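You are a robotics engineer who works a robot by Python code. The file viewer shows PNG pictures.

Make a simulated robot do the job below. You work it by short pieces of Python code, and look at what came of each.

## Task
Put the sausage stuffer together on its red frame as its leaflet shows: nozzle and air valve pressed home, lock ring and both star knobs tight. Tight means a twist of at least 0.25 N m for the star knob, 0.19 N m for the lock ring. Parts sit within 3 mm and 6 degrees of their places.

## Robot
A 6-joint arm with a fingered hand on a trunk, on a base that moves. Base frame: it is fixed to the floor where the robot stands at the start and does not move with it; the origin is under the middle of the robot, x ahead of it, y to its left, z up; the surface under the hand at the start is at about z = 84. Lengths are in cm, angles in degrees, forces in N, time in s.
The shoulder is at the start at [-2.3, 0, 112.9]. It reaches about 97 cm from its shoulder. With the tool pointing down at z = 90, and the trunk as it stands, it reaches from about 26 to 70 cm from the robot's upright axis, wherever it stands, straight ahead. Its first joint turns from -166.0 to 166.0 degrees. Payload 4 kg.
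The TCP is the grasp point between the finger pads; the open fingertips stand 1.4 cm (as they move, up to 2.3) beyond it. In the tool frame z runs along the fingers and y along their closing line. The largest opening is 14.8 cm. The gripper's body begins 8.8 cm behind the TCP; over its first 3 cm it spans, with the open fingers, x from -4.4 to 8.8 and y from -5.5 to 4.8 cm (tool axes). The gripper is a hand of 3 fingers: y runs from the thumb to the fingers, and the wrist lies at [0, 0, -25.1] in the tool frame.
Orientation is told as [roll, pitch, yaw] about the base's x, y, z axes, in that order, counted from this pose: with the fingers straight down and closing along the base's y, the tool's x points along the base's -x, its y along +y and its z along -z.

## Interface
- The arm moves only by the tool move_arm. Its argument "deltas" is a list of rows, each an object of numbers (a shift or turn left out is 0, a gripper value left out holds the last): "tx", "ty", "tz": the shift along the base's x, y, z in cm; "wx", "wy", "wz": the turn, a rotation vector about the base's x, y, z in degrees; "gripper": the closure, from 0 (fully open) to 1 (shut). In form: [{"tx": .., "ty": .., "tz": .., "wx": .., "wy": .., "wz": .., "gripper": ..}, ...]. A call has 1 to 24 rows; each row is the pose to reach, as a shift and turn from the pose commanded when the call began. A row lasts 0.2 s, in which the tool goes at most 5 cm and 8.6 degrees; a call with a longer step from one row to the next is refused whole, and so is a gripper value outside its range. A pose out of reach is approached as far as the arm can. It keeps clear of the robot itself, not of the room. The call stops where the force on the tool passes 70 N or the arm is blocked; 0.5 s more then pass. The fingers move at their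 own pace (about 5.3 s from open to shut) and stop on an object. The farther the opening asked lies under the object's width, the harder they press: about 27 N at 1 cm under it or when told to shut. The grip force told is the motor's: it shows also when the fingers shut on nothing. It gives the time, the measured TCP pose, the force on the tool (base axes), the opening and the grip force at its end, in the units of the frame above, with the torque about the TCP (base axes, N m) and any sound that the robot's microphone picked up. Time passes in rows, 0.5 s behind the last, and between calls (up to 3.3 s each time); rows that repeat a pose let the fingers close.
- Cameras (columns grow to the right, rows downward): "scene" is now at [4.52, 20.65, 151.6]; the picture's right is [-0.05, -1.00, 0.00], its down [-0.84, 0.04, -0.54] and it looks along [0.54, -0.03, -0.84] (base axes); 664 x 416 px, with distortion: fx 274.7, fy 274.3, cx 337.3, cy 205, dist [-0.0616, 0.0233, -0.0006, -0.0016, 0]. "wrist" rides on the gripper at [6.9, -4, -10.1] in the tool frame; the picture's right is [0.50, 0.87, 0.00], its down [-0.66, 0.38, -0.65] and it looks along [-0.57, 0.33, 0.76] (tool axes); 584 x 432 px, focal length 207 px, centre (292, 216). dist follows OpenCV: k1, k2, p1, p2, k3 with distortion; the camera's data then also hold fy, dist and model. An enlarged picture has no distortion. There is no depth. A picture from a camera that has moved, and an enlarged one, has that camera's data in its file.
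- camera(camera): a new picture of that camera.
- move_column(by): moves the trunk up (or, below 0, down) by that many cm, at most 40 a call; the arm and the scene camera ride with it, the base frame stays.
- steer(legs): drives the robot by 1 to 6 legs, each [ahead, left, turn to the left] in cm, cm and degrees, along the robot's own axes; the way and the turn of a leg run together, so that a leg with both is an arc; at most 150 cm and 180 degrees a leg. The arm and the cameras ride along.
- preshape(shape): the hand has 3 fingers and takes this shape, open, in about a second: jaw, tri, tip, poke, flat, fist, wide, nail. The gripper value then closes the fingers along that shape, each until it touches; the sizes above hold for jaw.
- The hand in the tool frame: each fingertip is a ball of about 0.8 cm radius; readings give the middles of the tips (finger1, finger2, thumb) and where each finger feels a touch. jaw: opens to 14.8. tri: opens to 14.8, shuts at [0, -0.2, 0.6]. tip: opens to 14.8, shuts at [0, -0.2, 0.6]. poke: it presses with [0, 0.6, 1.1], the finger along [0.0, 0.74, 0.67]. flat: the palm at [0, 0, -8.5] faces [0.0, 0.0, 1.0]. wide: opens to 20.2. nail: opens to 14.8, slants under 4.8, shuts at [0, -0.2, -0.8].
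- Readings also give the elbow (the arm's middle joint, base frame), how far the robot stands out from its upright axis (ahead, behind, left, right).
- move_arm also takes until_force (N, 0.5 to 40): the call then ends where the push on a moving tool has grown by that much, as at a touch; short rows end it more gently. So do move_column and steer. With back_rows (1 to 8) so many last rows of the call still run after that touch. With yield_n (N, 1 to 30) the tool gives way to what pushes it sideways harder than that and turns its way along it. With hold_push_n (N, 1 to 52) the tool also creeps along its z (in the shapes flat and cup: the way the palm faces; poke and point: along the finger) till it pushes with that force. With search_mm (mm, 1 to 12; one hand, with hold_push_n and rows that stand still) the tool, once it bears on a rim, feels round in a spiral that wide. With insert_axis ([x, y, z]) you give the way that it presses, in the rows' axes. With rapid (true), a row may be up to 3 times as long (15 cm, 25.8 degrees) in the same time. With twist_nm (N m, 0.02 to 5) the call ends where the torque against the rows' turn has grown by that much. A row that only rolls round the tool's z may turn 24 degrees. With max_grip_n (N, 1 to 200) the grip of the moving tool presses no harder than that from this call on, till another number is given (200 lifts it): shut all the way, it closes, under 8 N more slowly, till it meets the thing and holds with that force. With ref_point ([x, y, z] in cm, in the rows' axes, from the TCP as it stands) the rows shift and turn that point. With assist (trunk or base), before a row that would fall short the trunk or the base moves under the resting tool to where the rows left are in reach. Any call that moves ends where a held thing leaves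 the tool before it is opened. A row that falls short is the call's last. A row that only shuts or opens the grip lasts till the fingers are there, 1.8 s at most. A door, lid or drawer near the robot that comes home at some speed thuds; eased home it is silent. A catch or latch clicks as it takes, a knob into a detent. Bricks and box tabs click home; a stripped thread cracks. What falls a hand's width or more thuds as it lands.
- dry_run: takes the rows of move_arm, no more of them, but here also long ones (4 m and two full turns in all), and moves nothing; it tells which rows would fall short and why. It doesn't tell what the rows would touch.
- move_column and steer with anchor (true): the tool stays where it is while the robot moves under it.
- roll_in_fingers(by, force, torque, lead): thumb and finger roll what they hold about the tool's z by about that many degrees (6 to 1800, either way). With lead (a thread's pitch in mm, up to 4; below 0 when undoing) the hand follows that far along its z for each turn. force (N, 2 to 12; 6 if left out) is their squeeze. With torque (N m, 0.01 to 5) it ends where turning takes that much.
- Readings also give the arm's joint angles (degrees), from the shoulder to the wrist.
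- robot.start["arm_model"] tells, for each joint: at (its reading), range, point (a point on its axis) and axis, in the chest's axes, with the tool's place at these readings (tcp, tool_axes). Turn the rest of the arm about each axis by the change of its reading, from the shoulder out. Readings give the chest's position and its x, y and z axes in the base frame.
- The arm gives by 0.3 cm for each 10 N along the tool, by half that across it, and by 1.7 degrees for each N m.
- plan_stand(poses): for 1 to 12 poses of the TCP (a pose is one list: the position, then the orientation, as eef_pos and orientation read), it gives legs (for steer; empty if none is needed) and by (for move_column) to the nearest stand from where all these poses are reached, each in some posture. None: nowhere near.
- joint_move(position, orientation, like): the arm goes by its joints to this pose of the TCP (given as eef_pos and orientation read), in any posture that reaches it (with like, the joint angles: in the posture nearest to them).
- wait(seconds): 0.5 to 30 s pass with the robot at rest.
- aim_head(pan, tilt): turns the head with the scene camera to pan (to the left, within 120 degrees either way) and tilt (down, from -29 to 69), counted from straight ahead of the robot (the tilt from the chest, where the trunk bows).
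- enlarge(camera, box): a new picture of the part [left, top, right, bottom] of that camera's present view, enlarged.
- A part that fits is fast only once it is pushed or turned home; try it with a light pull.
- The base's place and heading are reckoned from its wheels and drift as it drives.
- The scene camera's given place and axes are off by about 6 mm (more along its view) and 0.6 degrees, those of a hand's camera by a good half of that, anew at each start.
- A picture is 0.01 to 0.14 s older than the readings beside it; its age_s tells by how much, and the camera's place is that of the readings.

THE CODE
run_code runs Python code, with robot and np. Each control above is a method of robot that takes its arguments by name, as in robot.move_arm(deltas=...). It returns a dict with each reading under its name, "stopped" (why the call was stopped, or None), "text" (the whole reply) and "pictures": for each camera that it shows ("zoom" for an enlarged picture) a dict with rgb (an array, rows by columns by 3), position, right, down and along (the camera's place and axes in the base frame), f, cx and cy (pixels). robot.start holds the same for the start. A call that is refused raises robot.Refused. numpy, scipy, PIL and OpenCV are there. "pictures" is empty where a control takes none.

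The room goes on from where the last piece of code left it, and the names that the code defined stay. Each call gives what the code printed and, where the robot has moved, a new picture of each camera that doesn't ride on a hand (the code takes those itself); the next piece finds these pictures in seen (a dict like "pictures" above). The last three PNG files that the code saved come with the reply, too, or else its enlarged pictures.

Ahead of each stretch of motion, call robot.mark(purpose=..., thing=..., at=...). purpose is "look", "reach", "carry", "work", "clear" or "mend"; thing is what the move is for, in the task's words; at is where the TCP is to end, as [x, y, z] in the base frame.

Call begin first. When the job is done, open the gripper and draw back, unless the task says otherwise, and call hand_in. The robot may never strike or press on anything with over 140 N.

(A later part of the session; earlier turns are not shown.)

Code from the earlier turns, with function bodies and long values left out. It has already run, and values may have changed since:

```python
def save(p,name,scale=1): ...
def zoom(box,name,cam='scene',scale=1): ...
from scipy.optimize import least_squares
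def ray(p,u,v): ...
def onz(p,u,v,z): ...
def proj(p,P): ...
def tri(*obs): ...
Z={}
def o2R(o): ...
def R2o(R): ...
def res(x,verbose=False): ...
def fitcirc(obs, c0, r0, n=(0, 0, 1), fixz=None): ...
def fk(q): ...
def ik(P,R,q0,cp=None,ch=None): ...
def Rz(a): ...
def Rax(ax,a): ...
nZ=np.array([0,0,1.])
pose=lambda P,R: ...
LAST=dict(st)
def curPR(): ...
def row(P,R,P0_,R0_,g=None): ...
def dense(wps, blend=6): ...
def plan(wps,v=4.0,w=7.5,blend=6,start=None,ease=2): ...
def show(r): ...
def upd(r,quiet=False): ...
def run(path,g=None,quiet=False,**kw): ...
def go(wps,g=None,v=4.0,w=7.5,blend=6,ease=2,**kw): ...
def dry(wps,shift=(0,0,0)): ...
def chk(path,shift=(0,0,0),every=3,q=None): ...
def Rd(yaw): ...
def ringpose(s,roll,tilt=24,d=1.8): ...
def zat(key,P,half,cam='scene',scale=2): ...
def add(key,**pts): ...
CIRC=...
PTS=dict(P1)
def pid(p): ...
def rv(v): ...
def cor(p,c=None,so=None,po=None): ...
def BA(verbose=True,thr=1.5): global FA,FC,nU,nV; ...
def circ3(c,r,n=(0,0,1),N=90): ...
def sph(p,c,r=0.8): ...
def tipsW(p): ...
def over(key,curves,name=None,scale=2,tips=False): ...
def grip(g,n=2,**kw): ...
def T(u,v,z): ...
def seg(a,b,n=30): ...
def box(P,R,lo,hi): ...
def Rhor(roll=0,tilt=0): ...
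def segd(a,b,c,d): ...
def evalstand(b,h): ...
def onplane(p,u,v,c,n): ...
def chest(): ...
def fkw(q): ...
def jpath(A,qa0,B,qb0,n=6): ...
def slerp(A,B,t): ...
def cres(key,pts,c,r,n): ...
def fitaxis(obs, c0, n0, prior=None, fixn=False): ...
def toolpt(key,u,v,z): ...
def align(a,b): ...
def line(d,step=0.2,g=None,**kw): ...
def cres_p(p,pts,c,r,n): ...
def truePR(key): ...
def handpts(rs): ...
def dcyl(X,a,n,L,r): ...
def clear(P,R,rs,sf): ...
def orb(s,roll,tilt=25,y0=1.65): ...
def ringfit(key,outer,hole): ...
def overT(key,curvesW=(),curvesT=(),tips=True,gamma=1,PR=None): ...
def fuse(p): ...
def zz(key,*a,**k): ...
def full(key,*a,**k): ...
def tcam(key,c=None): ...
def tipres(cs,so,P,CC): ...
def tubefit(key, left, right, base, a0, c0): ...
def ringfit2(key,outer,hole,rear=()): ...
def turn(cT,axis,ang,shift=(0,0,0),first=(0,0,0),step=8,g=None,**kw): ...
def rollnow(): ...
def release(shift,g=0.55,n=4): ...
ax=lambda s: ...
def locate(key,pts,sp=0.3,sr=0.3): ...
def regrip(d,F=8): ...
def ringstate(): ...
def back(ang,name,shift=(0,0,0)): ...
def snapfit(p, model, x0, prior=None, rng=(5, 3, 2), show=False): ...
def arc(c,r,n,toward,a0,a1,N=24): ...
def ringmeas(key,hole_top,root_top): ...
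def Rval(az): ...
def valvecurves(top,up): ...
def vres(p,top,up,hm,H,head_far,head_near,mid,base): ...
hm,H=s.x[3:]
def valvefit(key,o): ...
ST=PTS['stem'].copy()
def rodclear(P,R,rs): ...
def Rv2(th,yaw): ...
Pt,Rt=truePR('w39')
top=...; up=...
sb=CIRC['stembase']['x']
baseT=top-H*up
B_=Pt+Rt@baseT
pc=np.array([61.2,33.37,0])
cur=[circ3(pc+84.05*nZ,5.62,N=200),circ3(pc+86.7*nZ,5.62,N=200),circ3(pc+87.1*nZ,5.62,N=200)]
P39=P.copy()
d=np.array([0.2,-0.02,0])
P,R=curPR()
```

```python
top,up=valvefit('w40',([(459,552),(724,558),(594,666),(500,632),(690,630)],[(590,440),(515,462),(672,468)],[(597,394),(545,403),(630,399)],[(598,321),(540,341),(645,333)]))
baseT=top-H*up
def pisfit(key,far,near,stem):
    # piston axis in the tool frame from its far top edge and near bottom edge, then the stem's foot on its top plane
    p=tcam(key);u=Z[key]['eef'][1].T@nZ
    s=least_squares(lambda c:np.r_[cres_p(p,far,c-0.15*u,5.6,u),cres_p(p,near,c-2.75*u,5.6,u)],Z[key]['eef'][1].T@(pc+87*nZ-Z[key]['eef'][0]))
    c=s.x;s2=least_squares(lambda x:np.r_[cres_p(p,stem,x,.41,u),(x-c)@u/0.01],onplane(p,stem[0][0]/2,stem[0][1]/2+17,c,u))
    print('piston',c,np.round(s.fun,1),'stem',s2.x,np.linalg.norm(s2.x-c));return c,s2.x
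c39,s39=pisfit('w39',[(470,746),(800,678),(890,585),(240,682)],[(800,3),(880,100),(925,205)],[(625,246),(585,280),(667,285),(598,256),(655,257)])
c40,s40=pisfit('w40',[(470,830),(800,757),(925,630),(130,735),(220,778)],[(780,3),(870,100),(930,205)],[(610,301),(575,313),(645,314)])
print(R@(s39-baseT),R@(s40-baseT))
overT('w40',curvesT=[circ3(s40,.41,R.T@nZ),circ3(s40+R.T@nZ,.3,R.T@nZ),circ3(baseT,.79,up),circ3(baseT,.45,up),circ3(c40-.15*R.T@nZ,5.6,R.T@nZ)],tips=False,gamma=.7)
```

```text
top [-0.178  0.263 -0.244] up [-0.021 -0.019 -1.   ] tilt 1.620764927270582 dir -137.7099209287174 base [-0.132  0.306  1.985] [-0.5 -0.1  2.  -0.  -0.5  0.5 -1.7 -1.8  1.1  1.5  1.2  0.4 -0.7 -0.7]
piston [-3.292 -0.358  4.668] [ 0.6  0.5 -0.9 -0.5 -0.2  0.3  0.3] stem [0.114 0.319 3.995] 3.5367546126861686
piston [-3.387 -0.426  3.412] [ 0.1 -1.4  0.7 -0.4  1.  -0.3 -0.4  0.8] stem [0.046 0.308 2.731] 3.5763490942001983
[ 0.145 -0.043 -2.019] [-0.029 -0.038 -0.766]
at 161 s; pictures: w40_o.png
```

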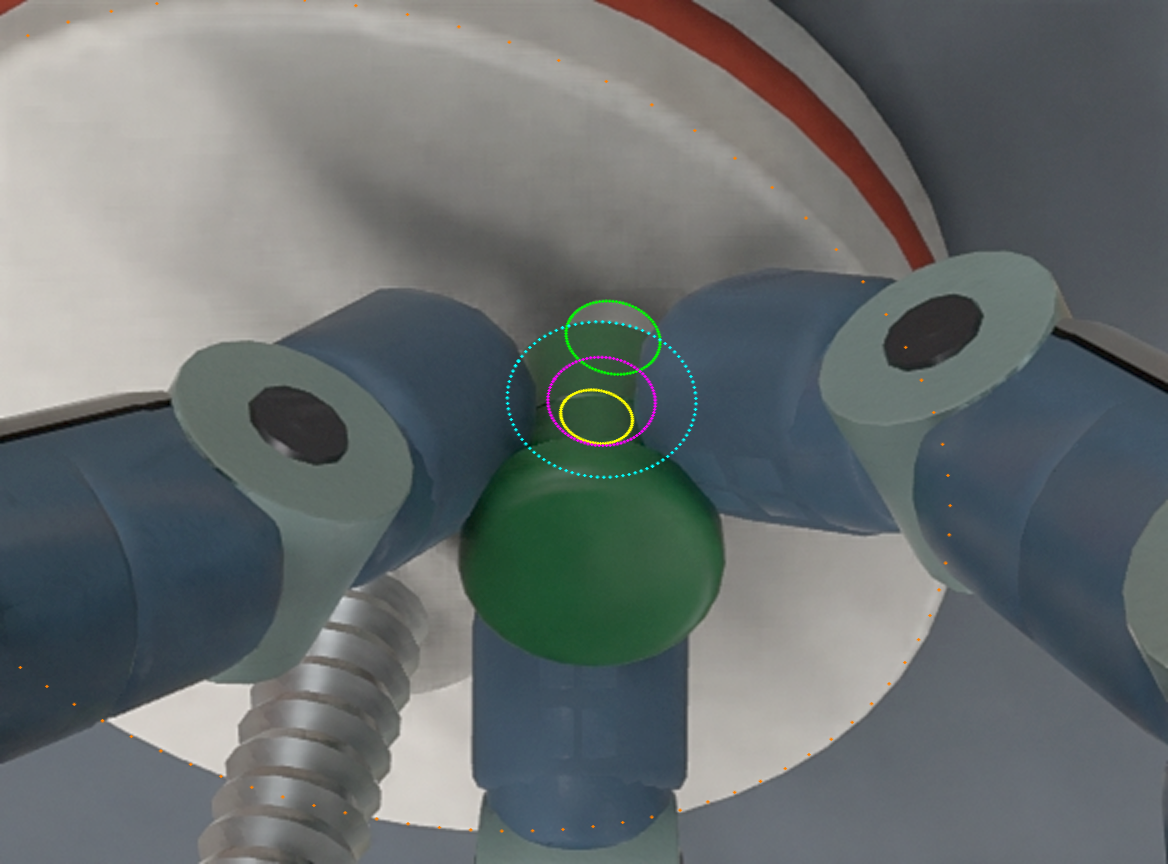

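```python
P,R=curPR();d=np.array([0.15,-0.03,0])
go([(P+d+[0,0,-0.2],R),(P+d+[0,0,-1.0],R)],v=0.12,blend=.05,ease=0,until_force=6)
P,R=curPR();print(P-P39);zat('w41',ST+[0,0,0.5],3.5,'wrist');full('w41f')
```

```text
t: 163.3 | eef_pos: [57.32, 33.06, 89.45] | orientation: [-2.5, -10.7, 13.0] | contact_force: [-0.3, 0.2, 1.8] | ft_torque: [0.0, -0.01, 0.0] | grip_width: 1.23 | finger_force: 6.0 | fingertips: [[1.35, 0.78, 0.56], [-1.19, 0.7, 0.6], [-0.03, -1.17, 0.59]] | touch: [[0.86, 0.48, 0.39], [-0.62, 0.53, 0.55], [0.0, -0.61, 0.48]] | joint angles: [-21.9, 21.5, 0.0, 127.7, -27.1, 15.3, -55.0] | joints allow a turn about the tool's z of: [230.0, -120.0] | stopped in row 7: the force on the tool changed by as much as was asked; the commanded pose now lies on the row's line, as far along as the tool got
STOPPED stopped in row 7: the force on the tool changed by as much as was asked; the commanded pose now lies on the row's line, as far along as the tool got
[ 0.18  0.03 -1.49]
at 163 s; pictures: scene, w41.png, w41f.png
```

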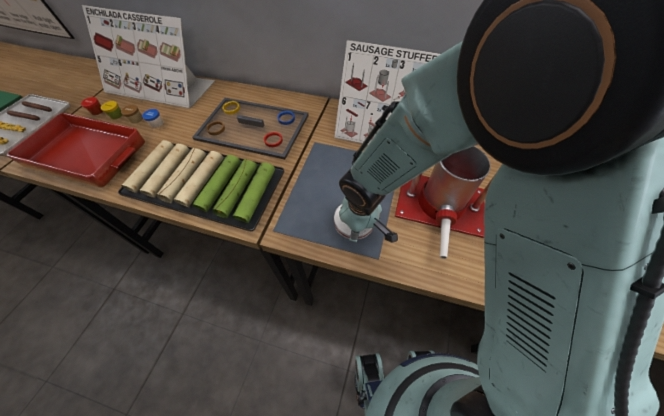

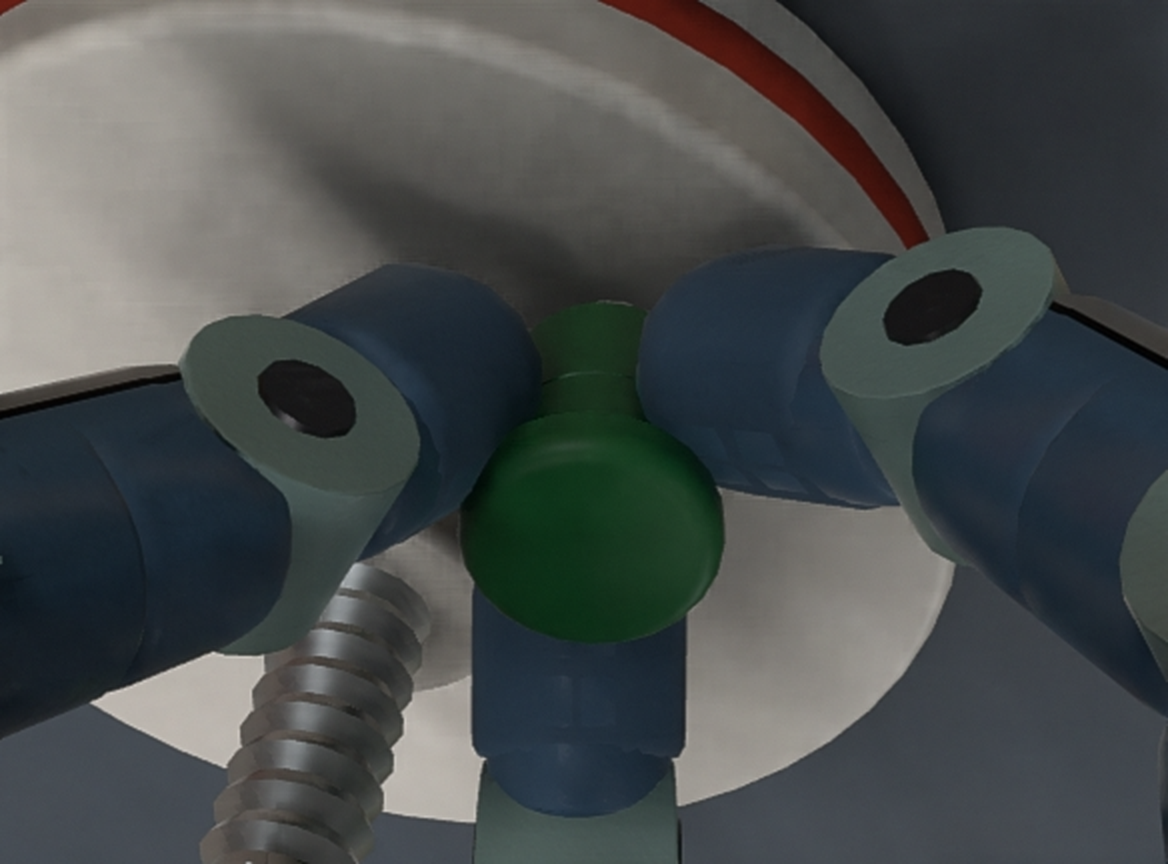

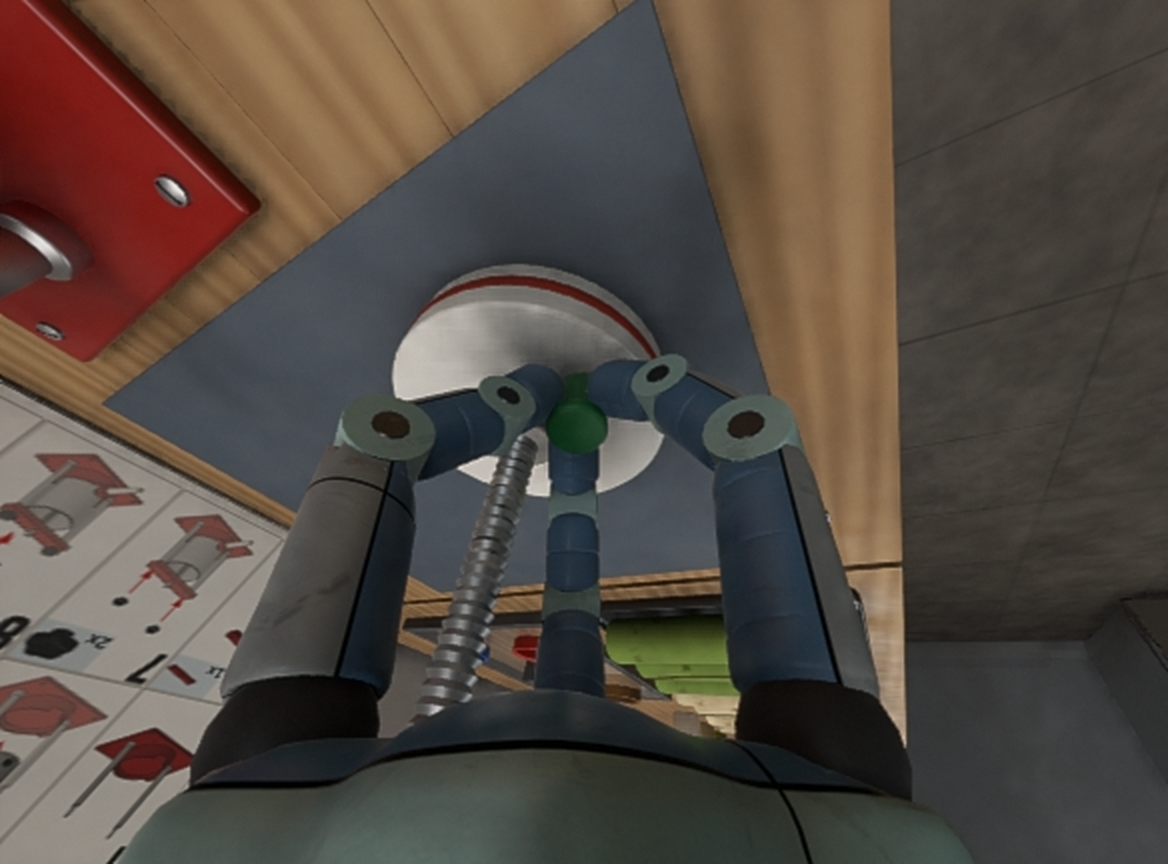

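```python
top,up=valvefit('w41',([(461,528),(724,532),(594,643),(500,607),(690,606)],[(590,413),(515,436),(672,440)],[(597,372),(550,378),(632,377)],[(603,302),(545,319),(645,310)]))
print(R@up)
P,R=curPR();d=np.array([0.2,0.0,0]);R2=R
go([(P+d+[0,0,-0.15],R2),(P+d+[0,0,-0.95],R2)],v=0.12,blend=.05,ease=0,until_force=9)
P,R=curPR();print(P-P39);zat('w42',ST+[0,0,0.5],3.5,'wrist')
```

```text
top [-0.174  0.267 -0.303] up [-0.002 -0.042 -0.999] tilt 2.416010902381115 dir -93.28515954607788 base [-0.169  0.361  1.925] [-0.9 -0.2  2.3  0.2 -0.8  0.8 -1.5 -1.   0.4  1.7  0.7 -0.2 -0.3  0.1]
[-0.179 -0.04   0.983]
t: 165.7 | eef_pos: [57.58, 33.12, 88.88] | orientation: [-2.5, -10.6, 13.0] | contact_force: [-1.5, 1.0, 0.8] | ft_torque: [0.0, 0.01, 0.0] | grip_width: 1.25 | finger_force: 6.3 | fingertips: [[1.35, 0.78, 0.56], [-1.19, 0.7, 0.6], [-0.02, -1.16, 0.51]] | touch: [[0.84, 0.44, 0.44], [-0.69, 0.54, 0.51], [0.05, -0.67, 0.41]] | joint angles: [-21.8, 22.3, 0.0, 127.2, -27.4, 15.1, -54.8] | joints allow a turn about the tool's z of: [230.0, -120.0] | stopped in row 9: the force on the tool changed by as much as was asked; the commanded pose now lies on the row's line, as far along as the tool got
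STOPPED stopped in row 9: the force on the tool changed by as much as was asked; the commanded pose now lies on the row's line, as far along as the tool got
[ 0.44  0.09 -2.06]
at 166 s; pictures: scene, w41_o.png, w42.png
```

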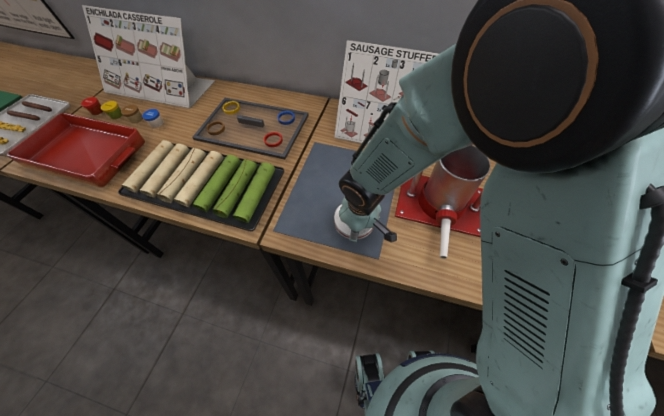

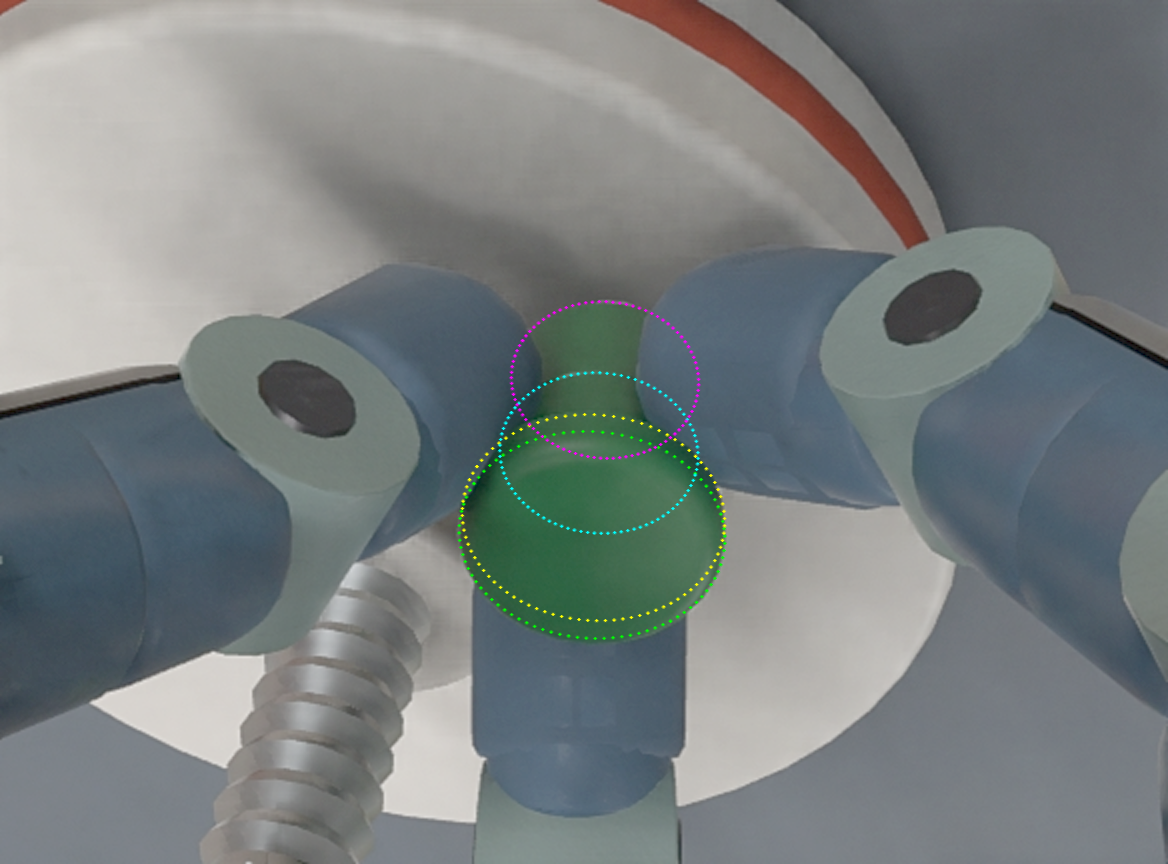

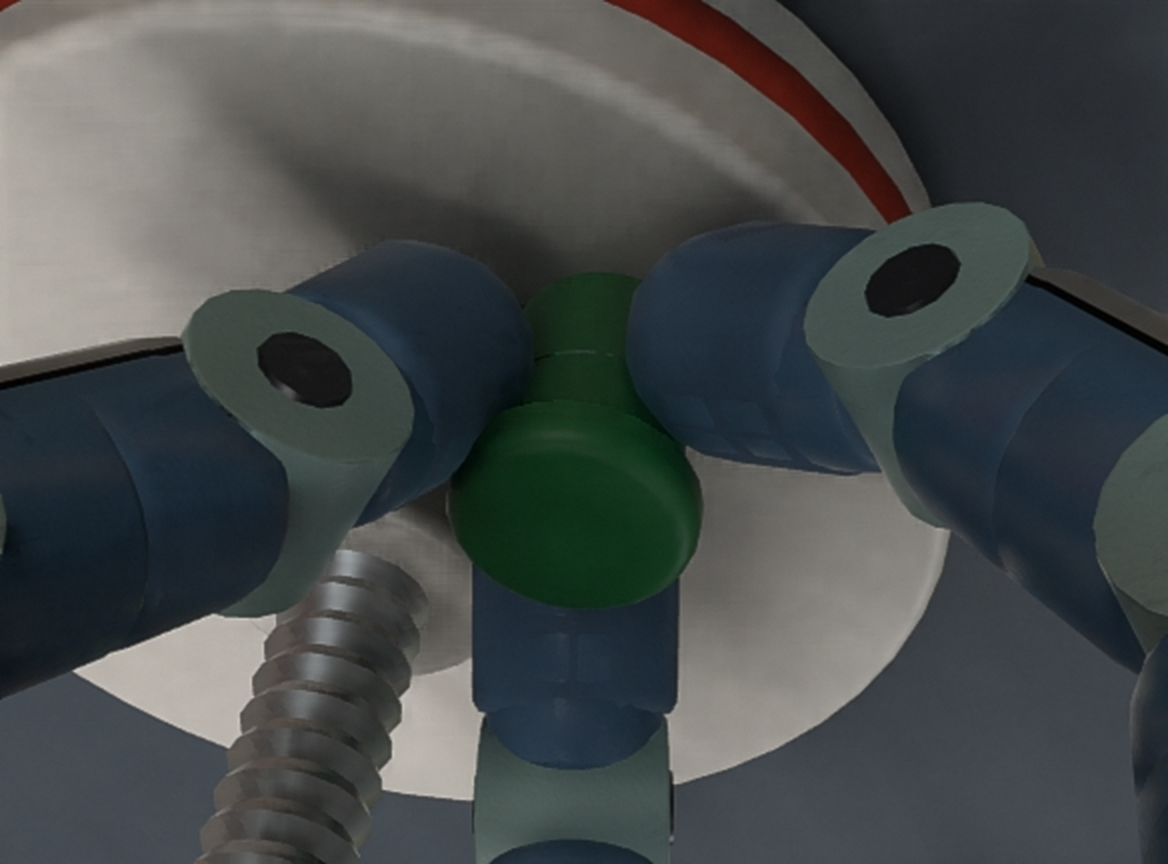

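```python
print(LAST['text'])
top,up=valvefit('w42',([(450,500),(703,512),(585,608),(490,574),(670,578)],[(560,400),(500,417),(655,427)],[(585,351),(545,355),(622,355)],[(600,272),(545,288),(635,279)]))
baseT=top-H*up;print(R@up,np.degrees(np.arccos((R@up)[2])))
p=tcam('w42');u=R.T@nZ
s=least_squares(lambda c:np.r_[cres_p(p,[(470,800),(800,735),(920,620),(100,685),(220,745)],c-0.15*u,5.6,u),cres_p(p,[(775,3),(865,100),(920,190)],c-2.75*u,5.6,u)],c40);print(s.x,np.round(s.fun,1))
print(R@(baseT-s.x),R@(s40-c40),R@(s39-c39))
```

```text
t: 165.7
eef_pos: [57.58, 33.12, 88.88]
orientation: [-2.5, -10.6, 13.0]
contact_force: [-1.5, 1.0, 0.8]
ft_torque: [0.0, 0.01, 0.0]
grip_width: 1.25
finger_force: 6.3
shape: jaw
fingertips: [[1.35, 0.78, 0.56], [-1.19, 0.7, 0.6], [-0.02, -1.16, 0.51]]
touch: [[0.84, 0.44, 0.44], [-0.69, 0.54, 0.51], [0.05, -0.67, 0.41]]
joint angles: [-21.8, 22.3, 0.0, 127.2, -27.4, 15.1, -54.8]
elbow: [37.24, 25.05, 143.77]
joints allow a turn about the tool's z of: [230.0, -120.0]
trunk travel left (down, up): [-27.8, 3.8]
robot x, y, heading: [19.34, 18.55, 0.7]
stands out: [42.7, 27.5, 33.8, 26.0]
chest position: [13.83, 18.29, 113.23]
chest axes: [[0.9917, 0.0107, -0.1283], [-0.0108, 0.9999, 0.0], [0.1283, 0.0014, 0.9917]]
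head pan, tilt: [-2.8, 57.0]
stopped in row 9: the force on the tool changed by as much as was asked; the commanded pose now lies on the row's line, as far along as the tool got
top [-0.227  0.217 -0.416] up [-0.107 -0.055 -0.993] tilt 6.914136729539146 dir -152.74805718056598 base [0.012 0.34  1.797] [-0.8 -0.1  1.6  0.4 -1.9  0.4 -0.8 -0.6 -0.1  0.8  1.1  0.3 -0.5 -0. ]
[-0.073 -0.029  0.997] 4.506665705108793
[-3.485 -0.197  2.809] [-0.2 -0.7  0.8 -0.2  0.6  0.5 -1.   0.1]
[-3.657 -0.248  0.328] [-3.576 -0.043  0.006] [-3.536 -0.092  0.006]
at 166 s; pictures: w42_o.png
```

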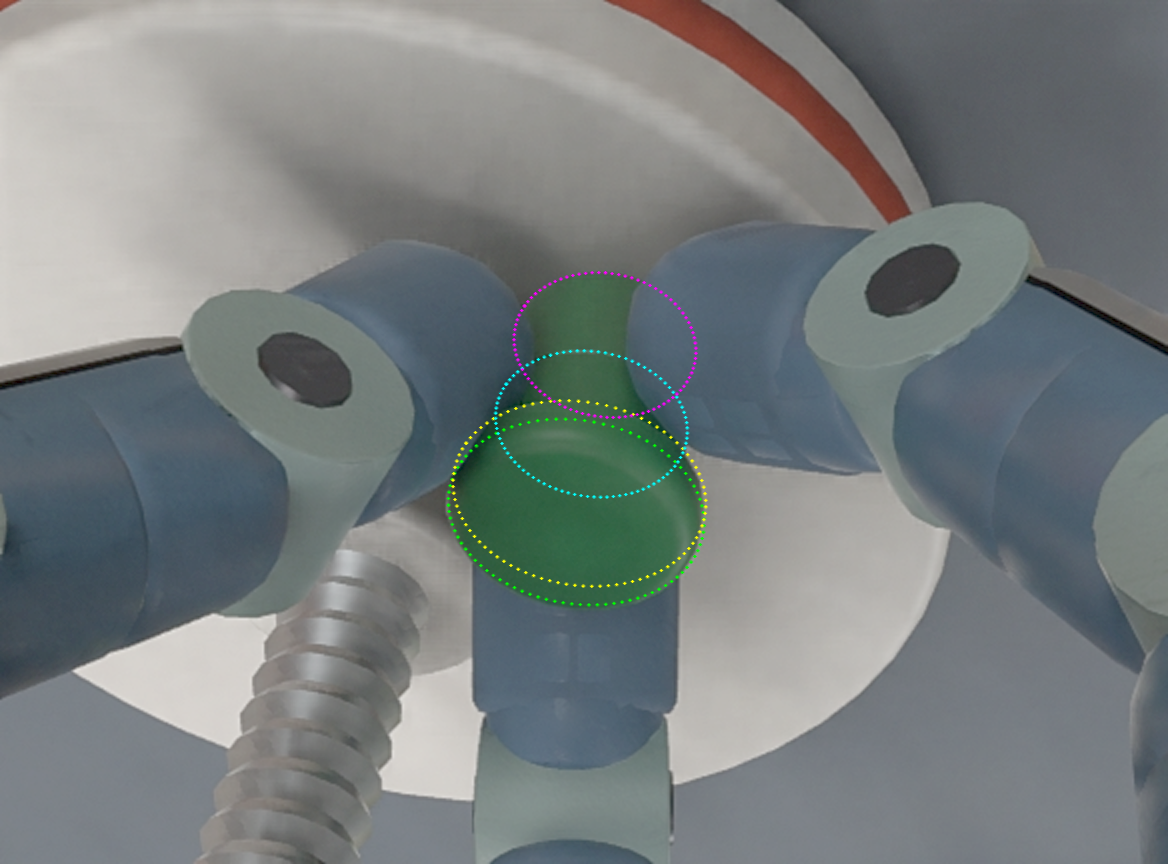

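```python
line([0.0,0.03,-0.8],0.1,until_force=15,max_grip_n=12)
P,R=curPR();print(P-P39);zat('w43',ST+[0,0,0.5],3.5,'wrist')
```

```text
t: 167.8 | eef_pos: [57.57, 33.07, 88.62] | orientation: [-2.3, -10.8, 13.0] | contact_force: [-1.7, -1.4, 13.6] | ft_torque: [-0.03, 0.1, -0.01] | grip_width: 1.29 | finger_force: 12.0 | fingertips: [[1.19, 0.68, 0.46], [-1.17, 0.63, 0.51], [-0.02, -1.16, 0.51]] | touch: [[0.93, 0.36, 0.75], [-0.68, 0.48, 0.44], [-0.04, -0.67, 0.45]] | joint angles: [-21.9, 23.1, 0.0, 127.1, -28.5, 14.5, -53.5] | joints allow a turn about the tool's z of: [220.0, -120.0] | heard: snap
[ 0.43  0.04 -2.32]
at 168 s; pictures: scene, w43.png
```

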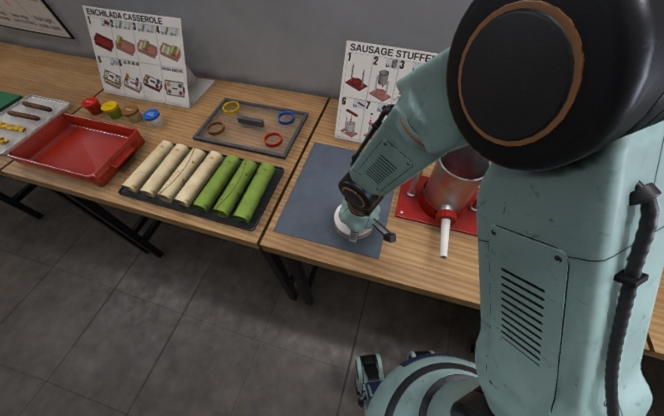

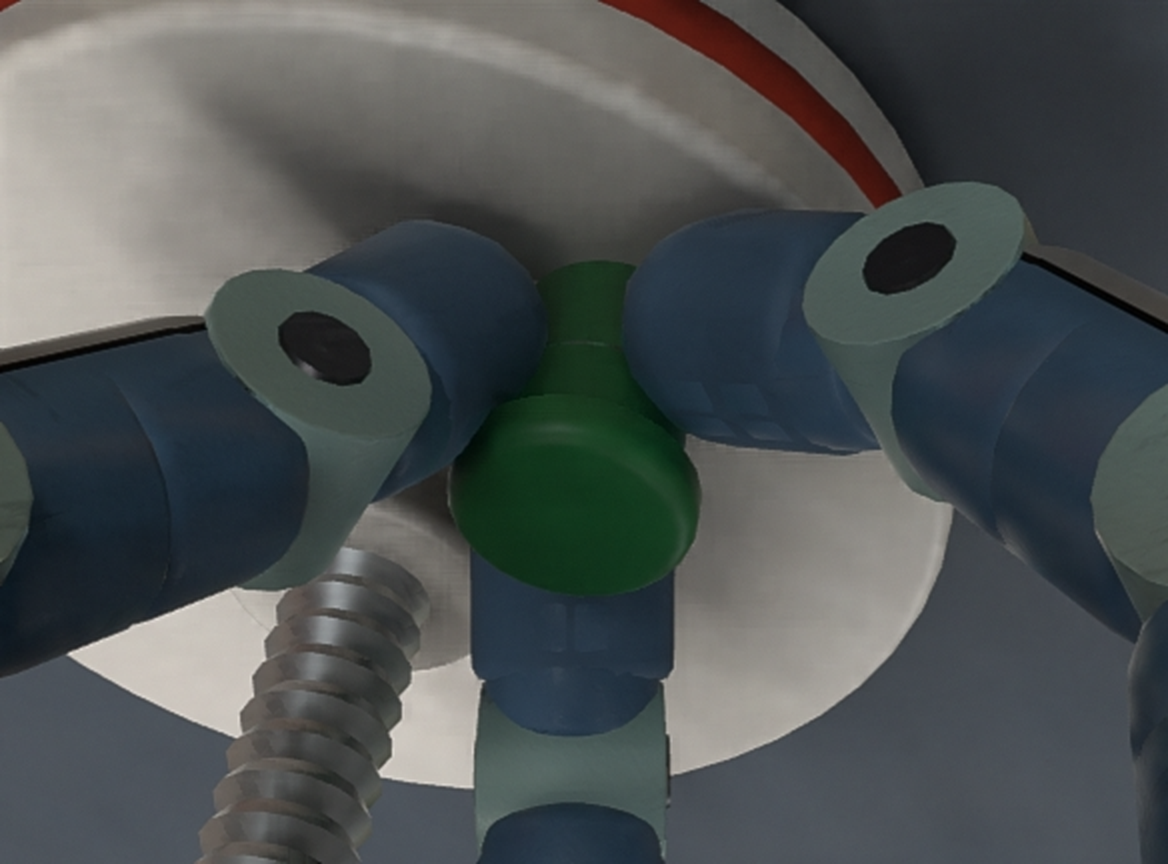

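```python
line([-0.05,0.0,0.72],0.2)
r=upd(robot.wait(seconds=0.5))
P,R=curPR();print(P-P39);zat('w44',ST+[0,0,0.5],3.5,'wrist')
```

```text
t: 169.1 | eef_pos: [57.55, 33.13, 88.84] | orientation: [-2.6, -10.7, 13.3] | contact_force: [0.1, -0.3, -3.5] | ft_torque: [-0.03, 0.04, -0.01] | grip_width: 1.2 | finger_force: 9.9 | fingertips: [[1.34, 0.7, 0.57], [-1.21, 0.67, 0.45], [-0.02, -1.16, 0.51]] | touch: [[0.85, 0.47, 0.5], [-0.76, 0.49, 0.43], [0.04, -0.58, 0.55]] | joint angles: [-21.9, 22.5, 0.0, 127.3, -28.6, 14.7, -53.8] | joints allow a turn about the tool's z of: [220.0, -120.0]
t: 169.6 | eef_pos: [57.56, 33.13, 88.84] | orientation: [-2.6, -10.7, 13.3] | contact_force: [-0.1, -1.0, -2.8] | mean force: [-0.34, -0.64, -2.82] | ft_torque: [-0.02, 0.02, 0.01] | grip_width: 1.14 | finger_force: 11.7 | fingertips: [[1.34, 0.7, 0.57], [-1.21, 0.67, 0.45], [-0.02, -1.11, 0.51]] | touch: [[0.78, 0.45, 0.51], [-0.66, 0.5, 0.47], [0.02, -0.66, 0.43]] | joint angles: [-21.9, 22.6, 0.0, 127.3, -28.6, 14.7, -53.8]
[ 0.42  0.1  -2.1 ]
at 170 s; pictures: scene, w44.png
```

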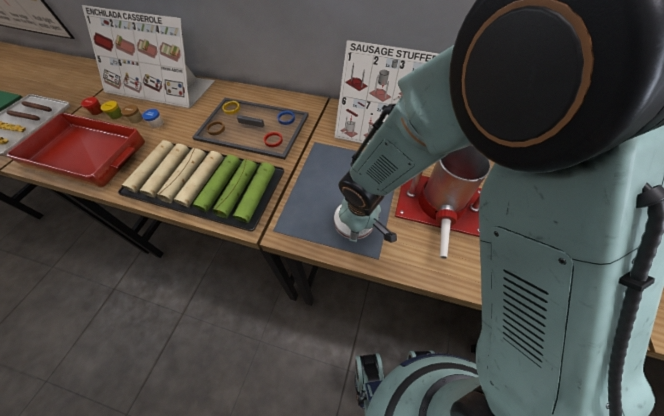

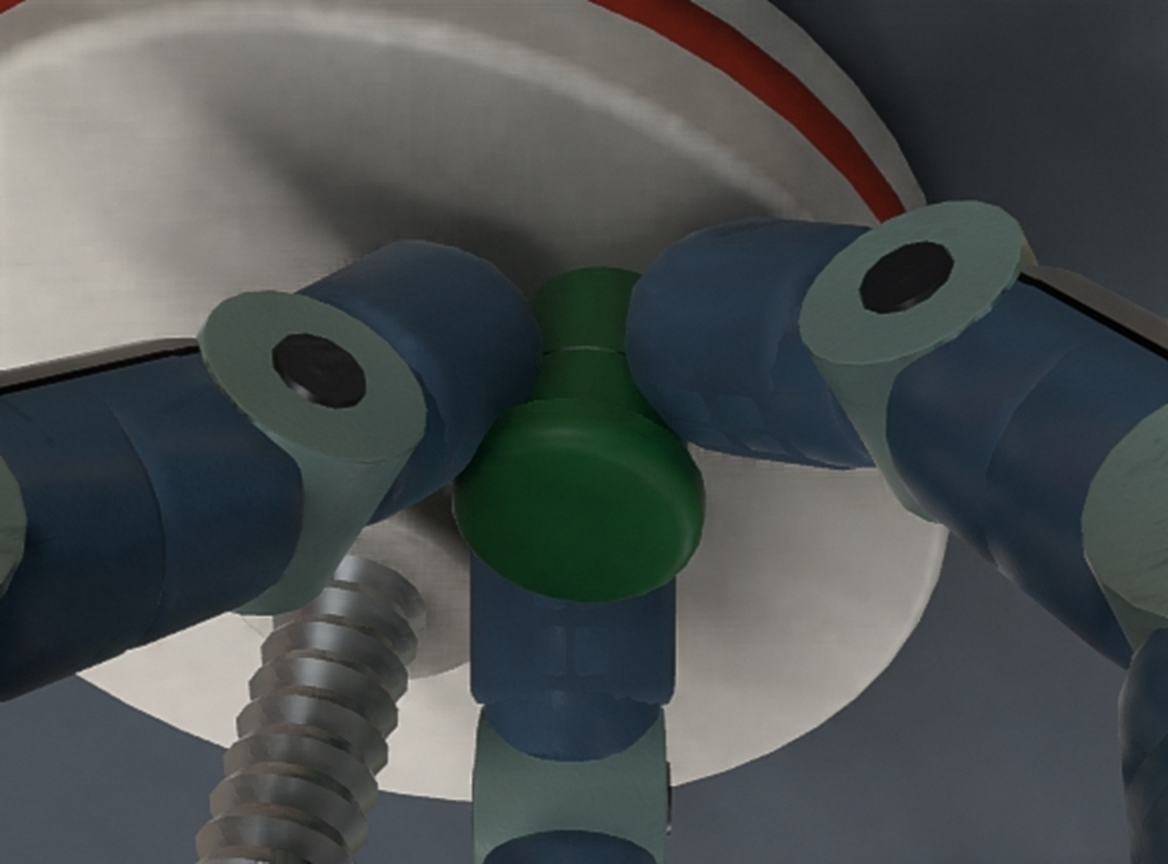

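```python
full('w0','wrist');full('s0','scene');zat('z0',[61,33,95],18)
print({k:np.round(v,2) for k,v in PTS.items()})
import os;print([f for f in sorted(os.listdir('.'),key=os.path.getmtime)])
```

```text
{'screwFR': array([56.71, -0.91, 84.98]), 'screwFL': array([63.52, 19.6 , 84.98]), 'screwBR': array([69.62, -5.19, 84.98]), 'notchR': array([60.23,  6.12, 88.54]), 'notchL': array([61.66, 10.55, 88.68]), 'studL': array([ 69.47,  15.93, 109.9 ]), 'studR': array([ 63.68,  -1.52, 109.9 ]), 'shoulderL': array([ 69.48,  15.91, 106.32]), 'shoulderR': array([ 63.66,  -1.53, 106.33]), 'matL_FR': array([49.91, 27.66, 84.05]), 'matL_BR': array([83.92, 16.4 , 84.05]), 'stem': array([57.75, 33.27, 87.83]), 'valve': array([67.03, 40.81, 86.43]), 'matR_FL': array([37.63, -0.92, 84.05]), 'matR_BL': array([ 71.58, -12.3 ,  84.05]), 'matR_BR': array([ 62.39, -39.71,  84.05]), 'barN': array([42.52, -6.4 , 86.14]), 'barM': array([51.35, -8.93, 86.14]), 'barF': array([ 60.18, -11.45,  86.14]), 'ring': array([ 35.78, -23.45,  86.18]), 'noztip': array([ 50.18, -26.19,  97.29]), 'nozfl': array([ 50.18, -26.19,  86.65]), 'crankh': array([ 51.3 , -23.11,  95.7 ]), 'knob1': array([ 67.93, -16.03,  86.12]), 'knob2': array([ 61.44, -30.97,  86.12]), 'blkFR': array([ 46.88, -28.2 ,  86.33]), 'blkFL': array([ 52.  , -13.09,  86.15]), 'screwBL': array([76.43, 15.32, 84.98]), 'matL_BL': array([93.31, 44.79, 84.05]), 'rodtop': array([ 61.24,  33.35, 106.59]), 'mouth': array([73.17, 39.03, 86.63]), 'mouth2': array([58.02, 10.05, 90.32]), 'nf17': array([57.42,  9.96, 90.34])}
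['now.json', 'printed.txt', 'leaf.png', 'l.png', 'r.png', 'c.png', 'a.png', 'b.png', 'w.png', 's_plate.png', 'w_plate.png', 'w_cyl.png', 's_right.png', 'w_right.png', 's_left.png', 's_hand.png', 's_noz.png', 's_ring.png', 's_floor.png', 's_out.png', 'w_out.png', 's_rod.png', 's1_plate.png', 's1_cyl.png', 'w1_plate.png', 's1_right.png', 'w1_right.png', 's1_pis.png', 'w2_cyl.png', 'w2_full.png', 's2_hand.png', 'w2_cyl_o.png', 's2_tips.png', 's2_tips_o.png', 'w3.png', 'w4.png', 'w4z.png', 's4.png', 's4_o.png', 'w4z_o.png', 'w5z.png', 's5.png', 'w6z.png', 's6.png', 'w6o.png', 'w6o_o.png', 's6h.png', 's6h_o.png', 's_hand_o.png', 's7_plate.png', 'w8.png', 's8.png', 'w9.png', 's9.png', 'w10f.png', 'w10.png', 's10.png', 'w10_o.png', 's10_o.png', 'w11.png', 's11.png', 'w11_o.png', 'w12.png', 'w13.png', 'w14.png', 's14.png', 's14_o.png', 'w15.png', 's15.png', 's15n.png', 'w16.png', 'w17f.png', 'w17.png', 's17.png', 's17_o.png', 'w17_o.png', 'w18f.png', 'w18.png', 'w18b.png', 'w18_o.png', 'w19f.png', 'w19.png', 'w19b.png', 'w20.png', 'w21f.png', 'w21.png', 's21.png', 'w22.png', 'w23.png', 'w23f.png', 's23.png', 's23_o.png', 'w24.png', 'w24f.png', 'w25.png', 'w25f.png', 'w25t.png', 'w25f_o.png', 'w26.png', 'w27.png', 'w28.png', 'w29.png', 'w30.png', 'w21_o.png', 'w25_o.png', 'w27_o.png', 'w29_o.png', 'w31_0.png', 'w31_0_o.png', 'w31_1.png', 'w32.png', 'w31_1_o.png', 'w33.png', 'w33_o.png', 'w34.png', 'w35.png', 'w35f.png', 's35.png', 's35_o.png', 's36.png', 's36p.png', 's36l.png', 'w36.png', 'w36l.png', 'w36c.png', 'w37.png', 's37.png', 'w37f.png', 'w37_o.png', 's_out_o.png', 'w38.png', 's38.png', 'w38_o.png', 'w39.png', 's39.png', 'w39f.png', 'w19b_o.png', 's1_pis_o.png', 'w39_o.png', 'w40.png', 'w40_o.png', 'w41.png', 'w41f.png', 'w41_o.png', 'w42.png', 'w42_o.png', 'w43.png', 'w44.png',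 '.shown', '.new', '.mark', 'w0.png', 's0.png', 'pics', '.link', 'z0.png']
at 170 s; pictures: w0.png, s0.png, z0.png
```

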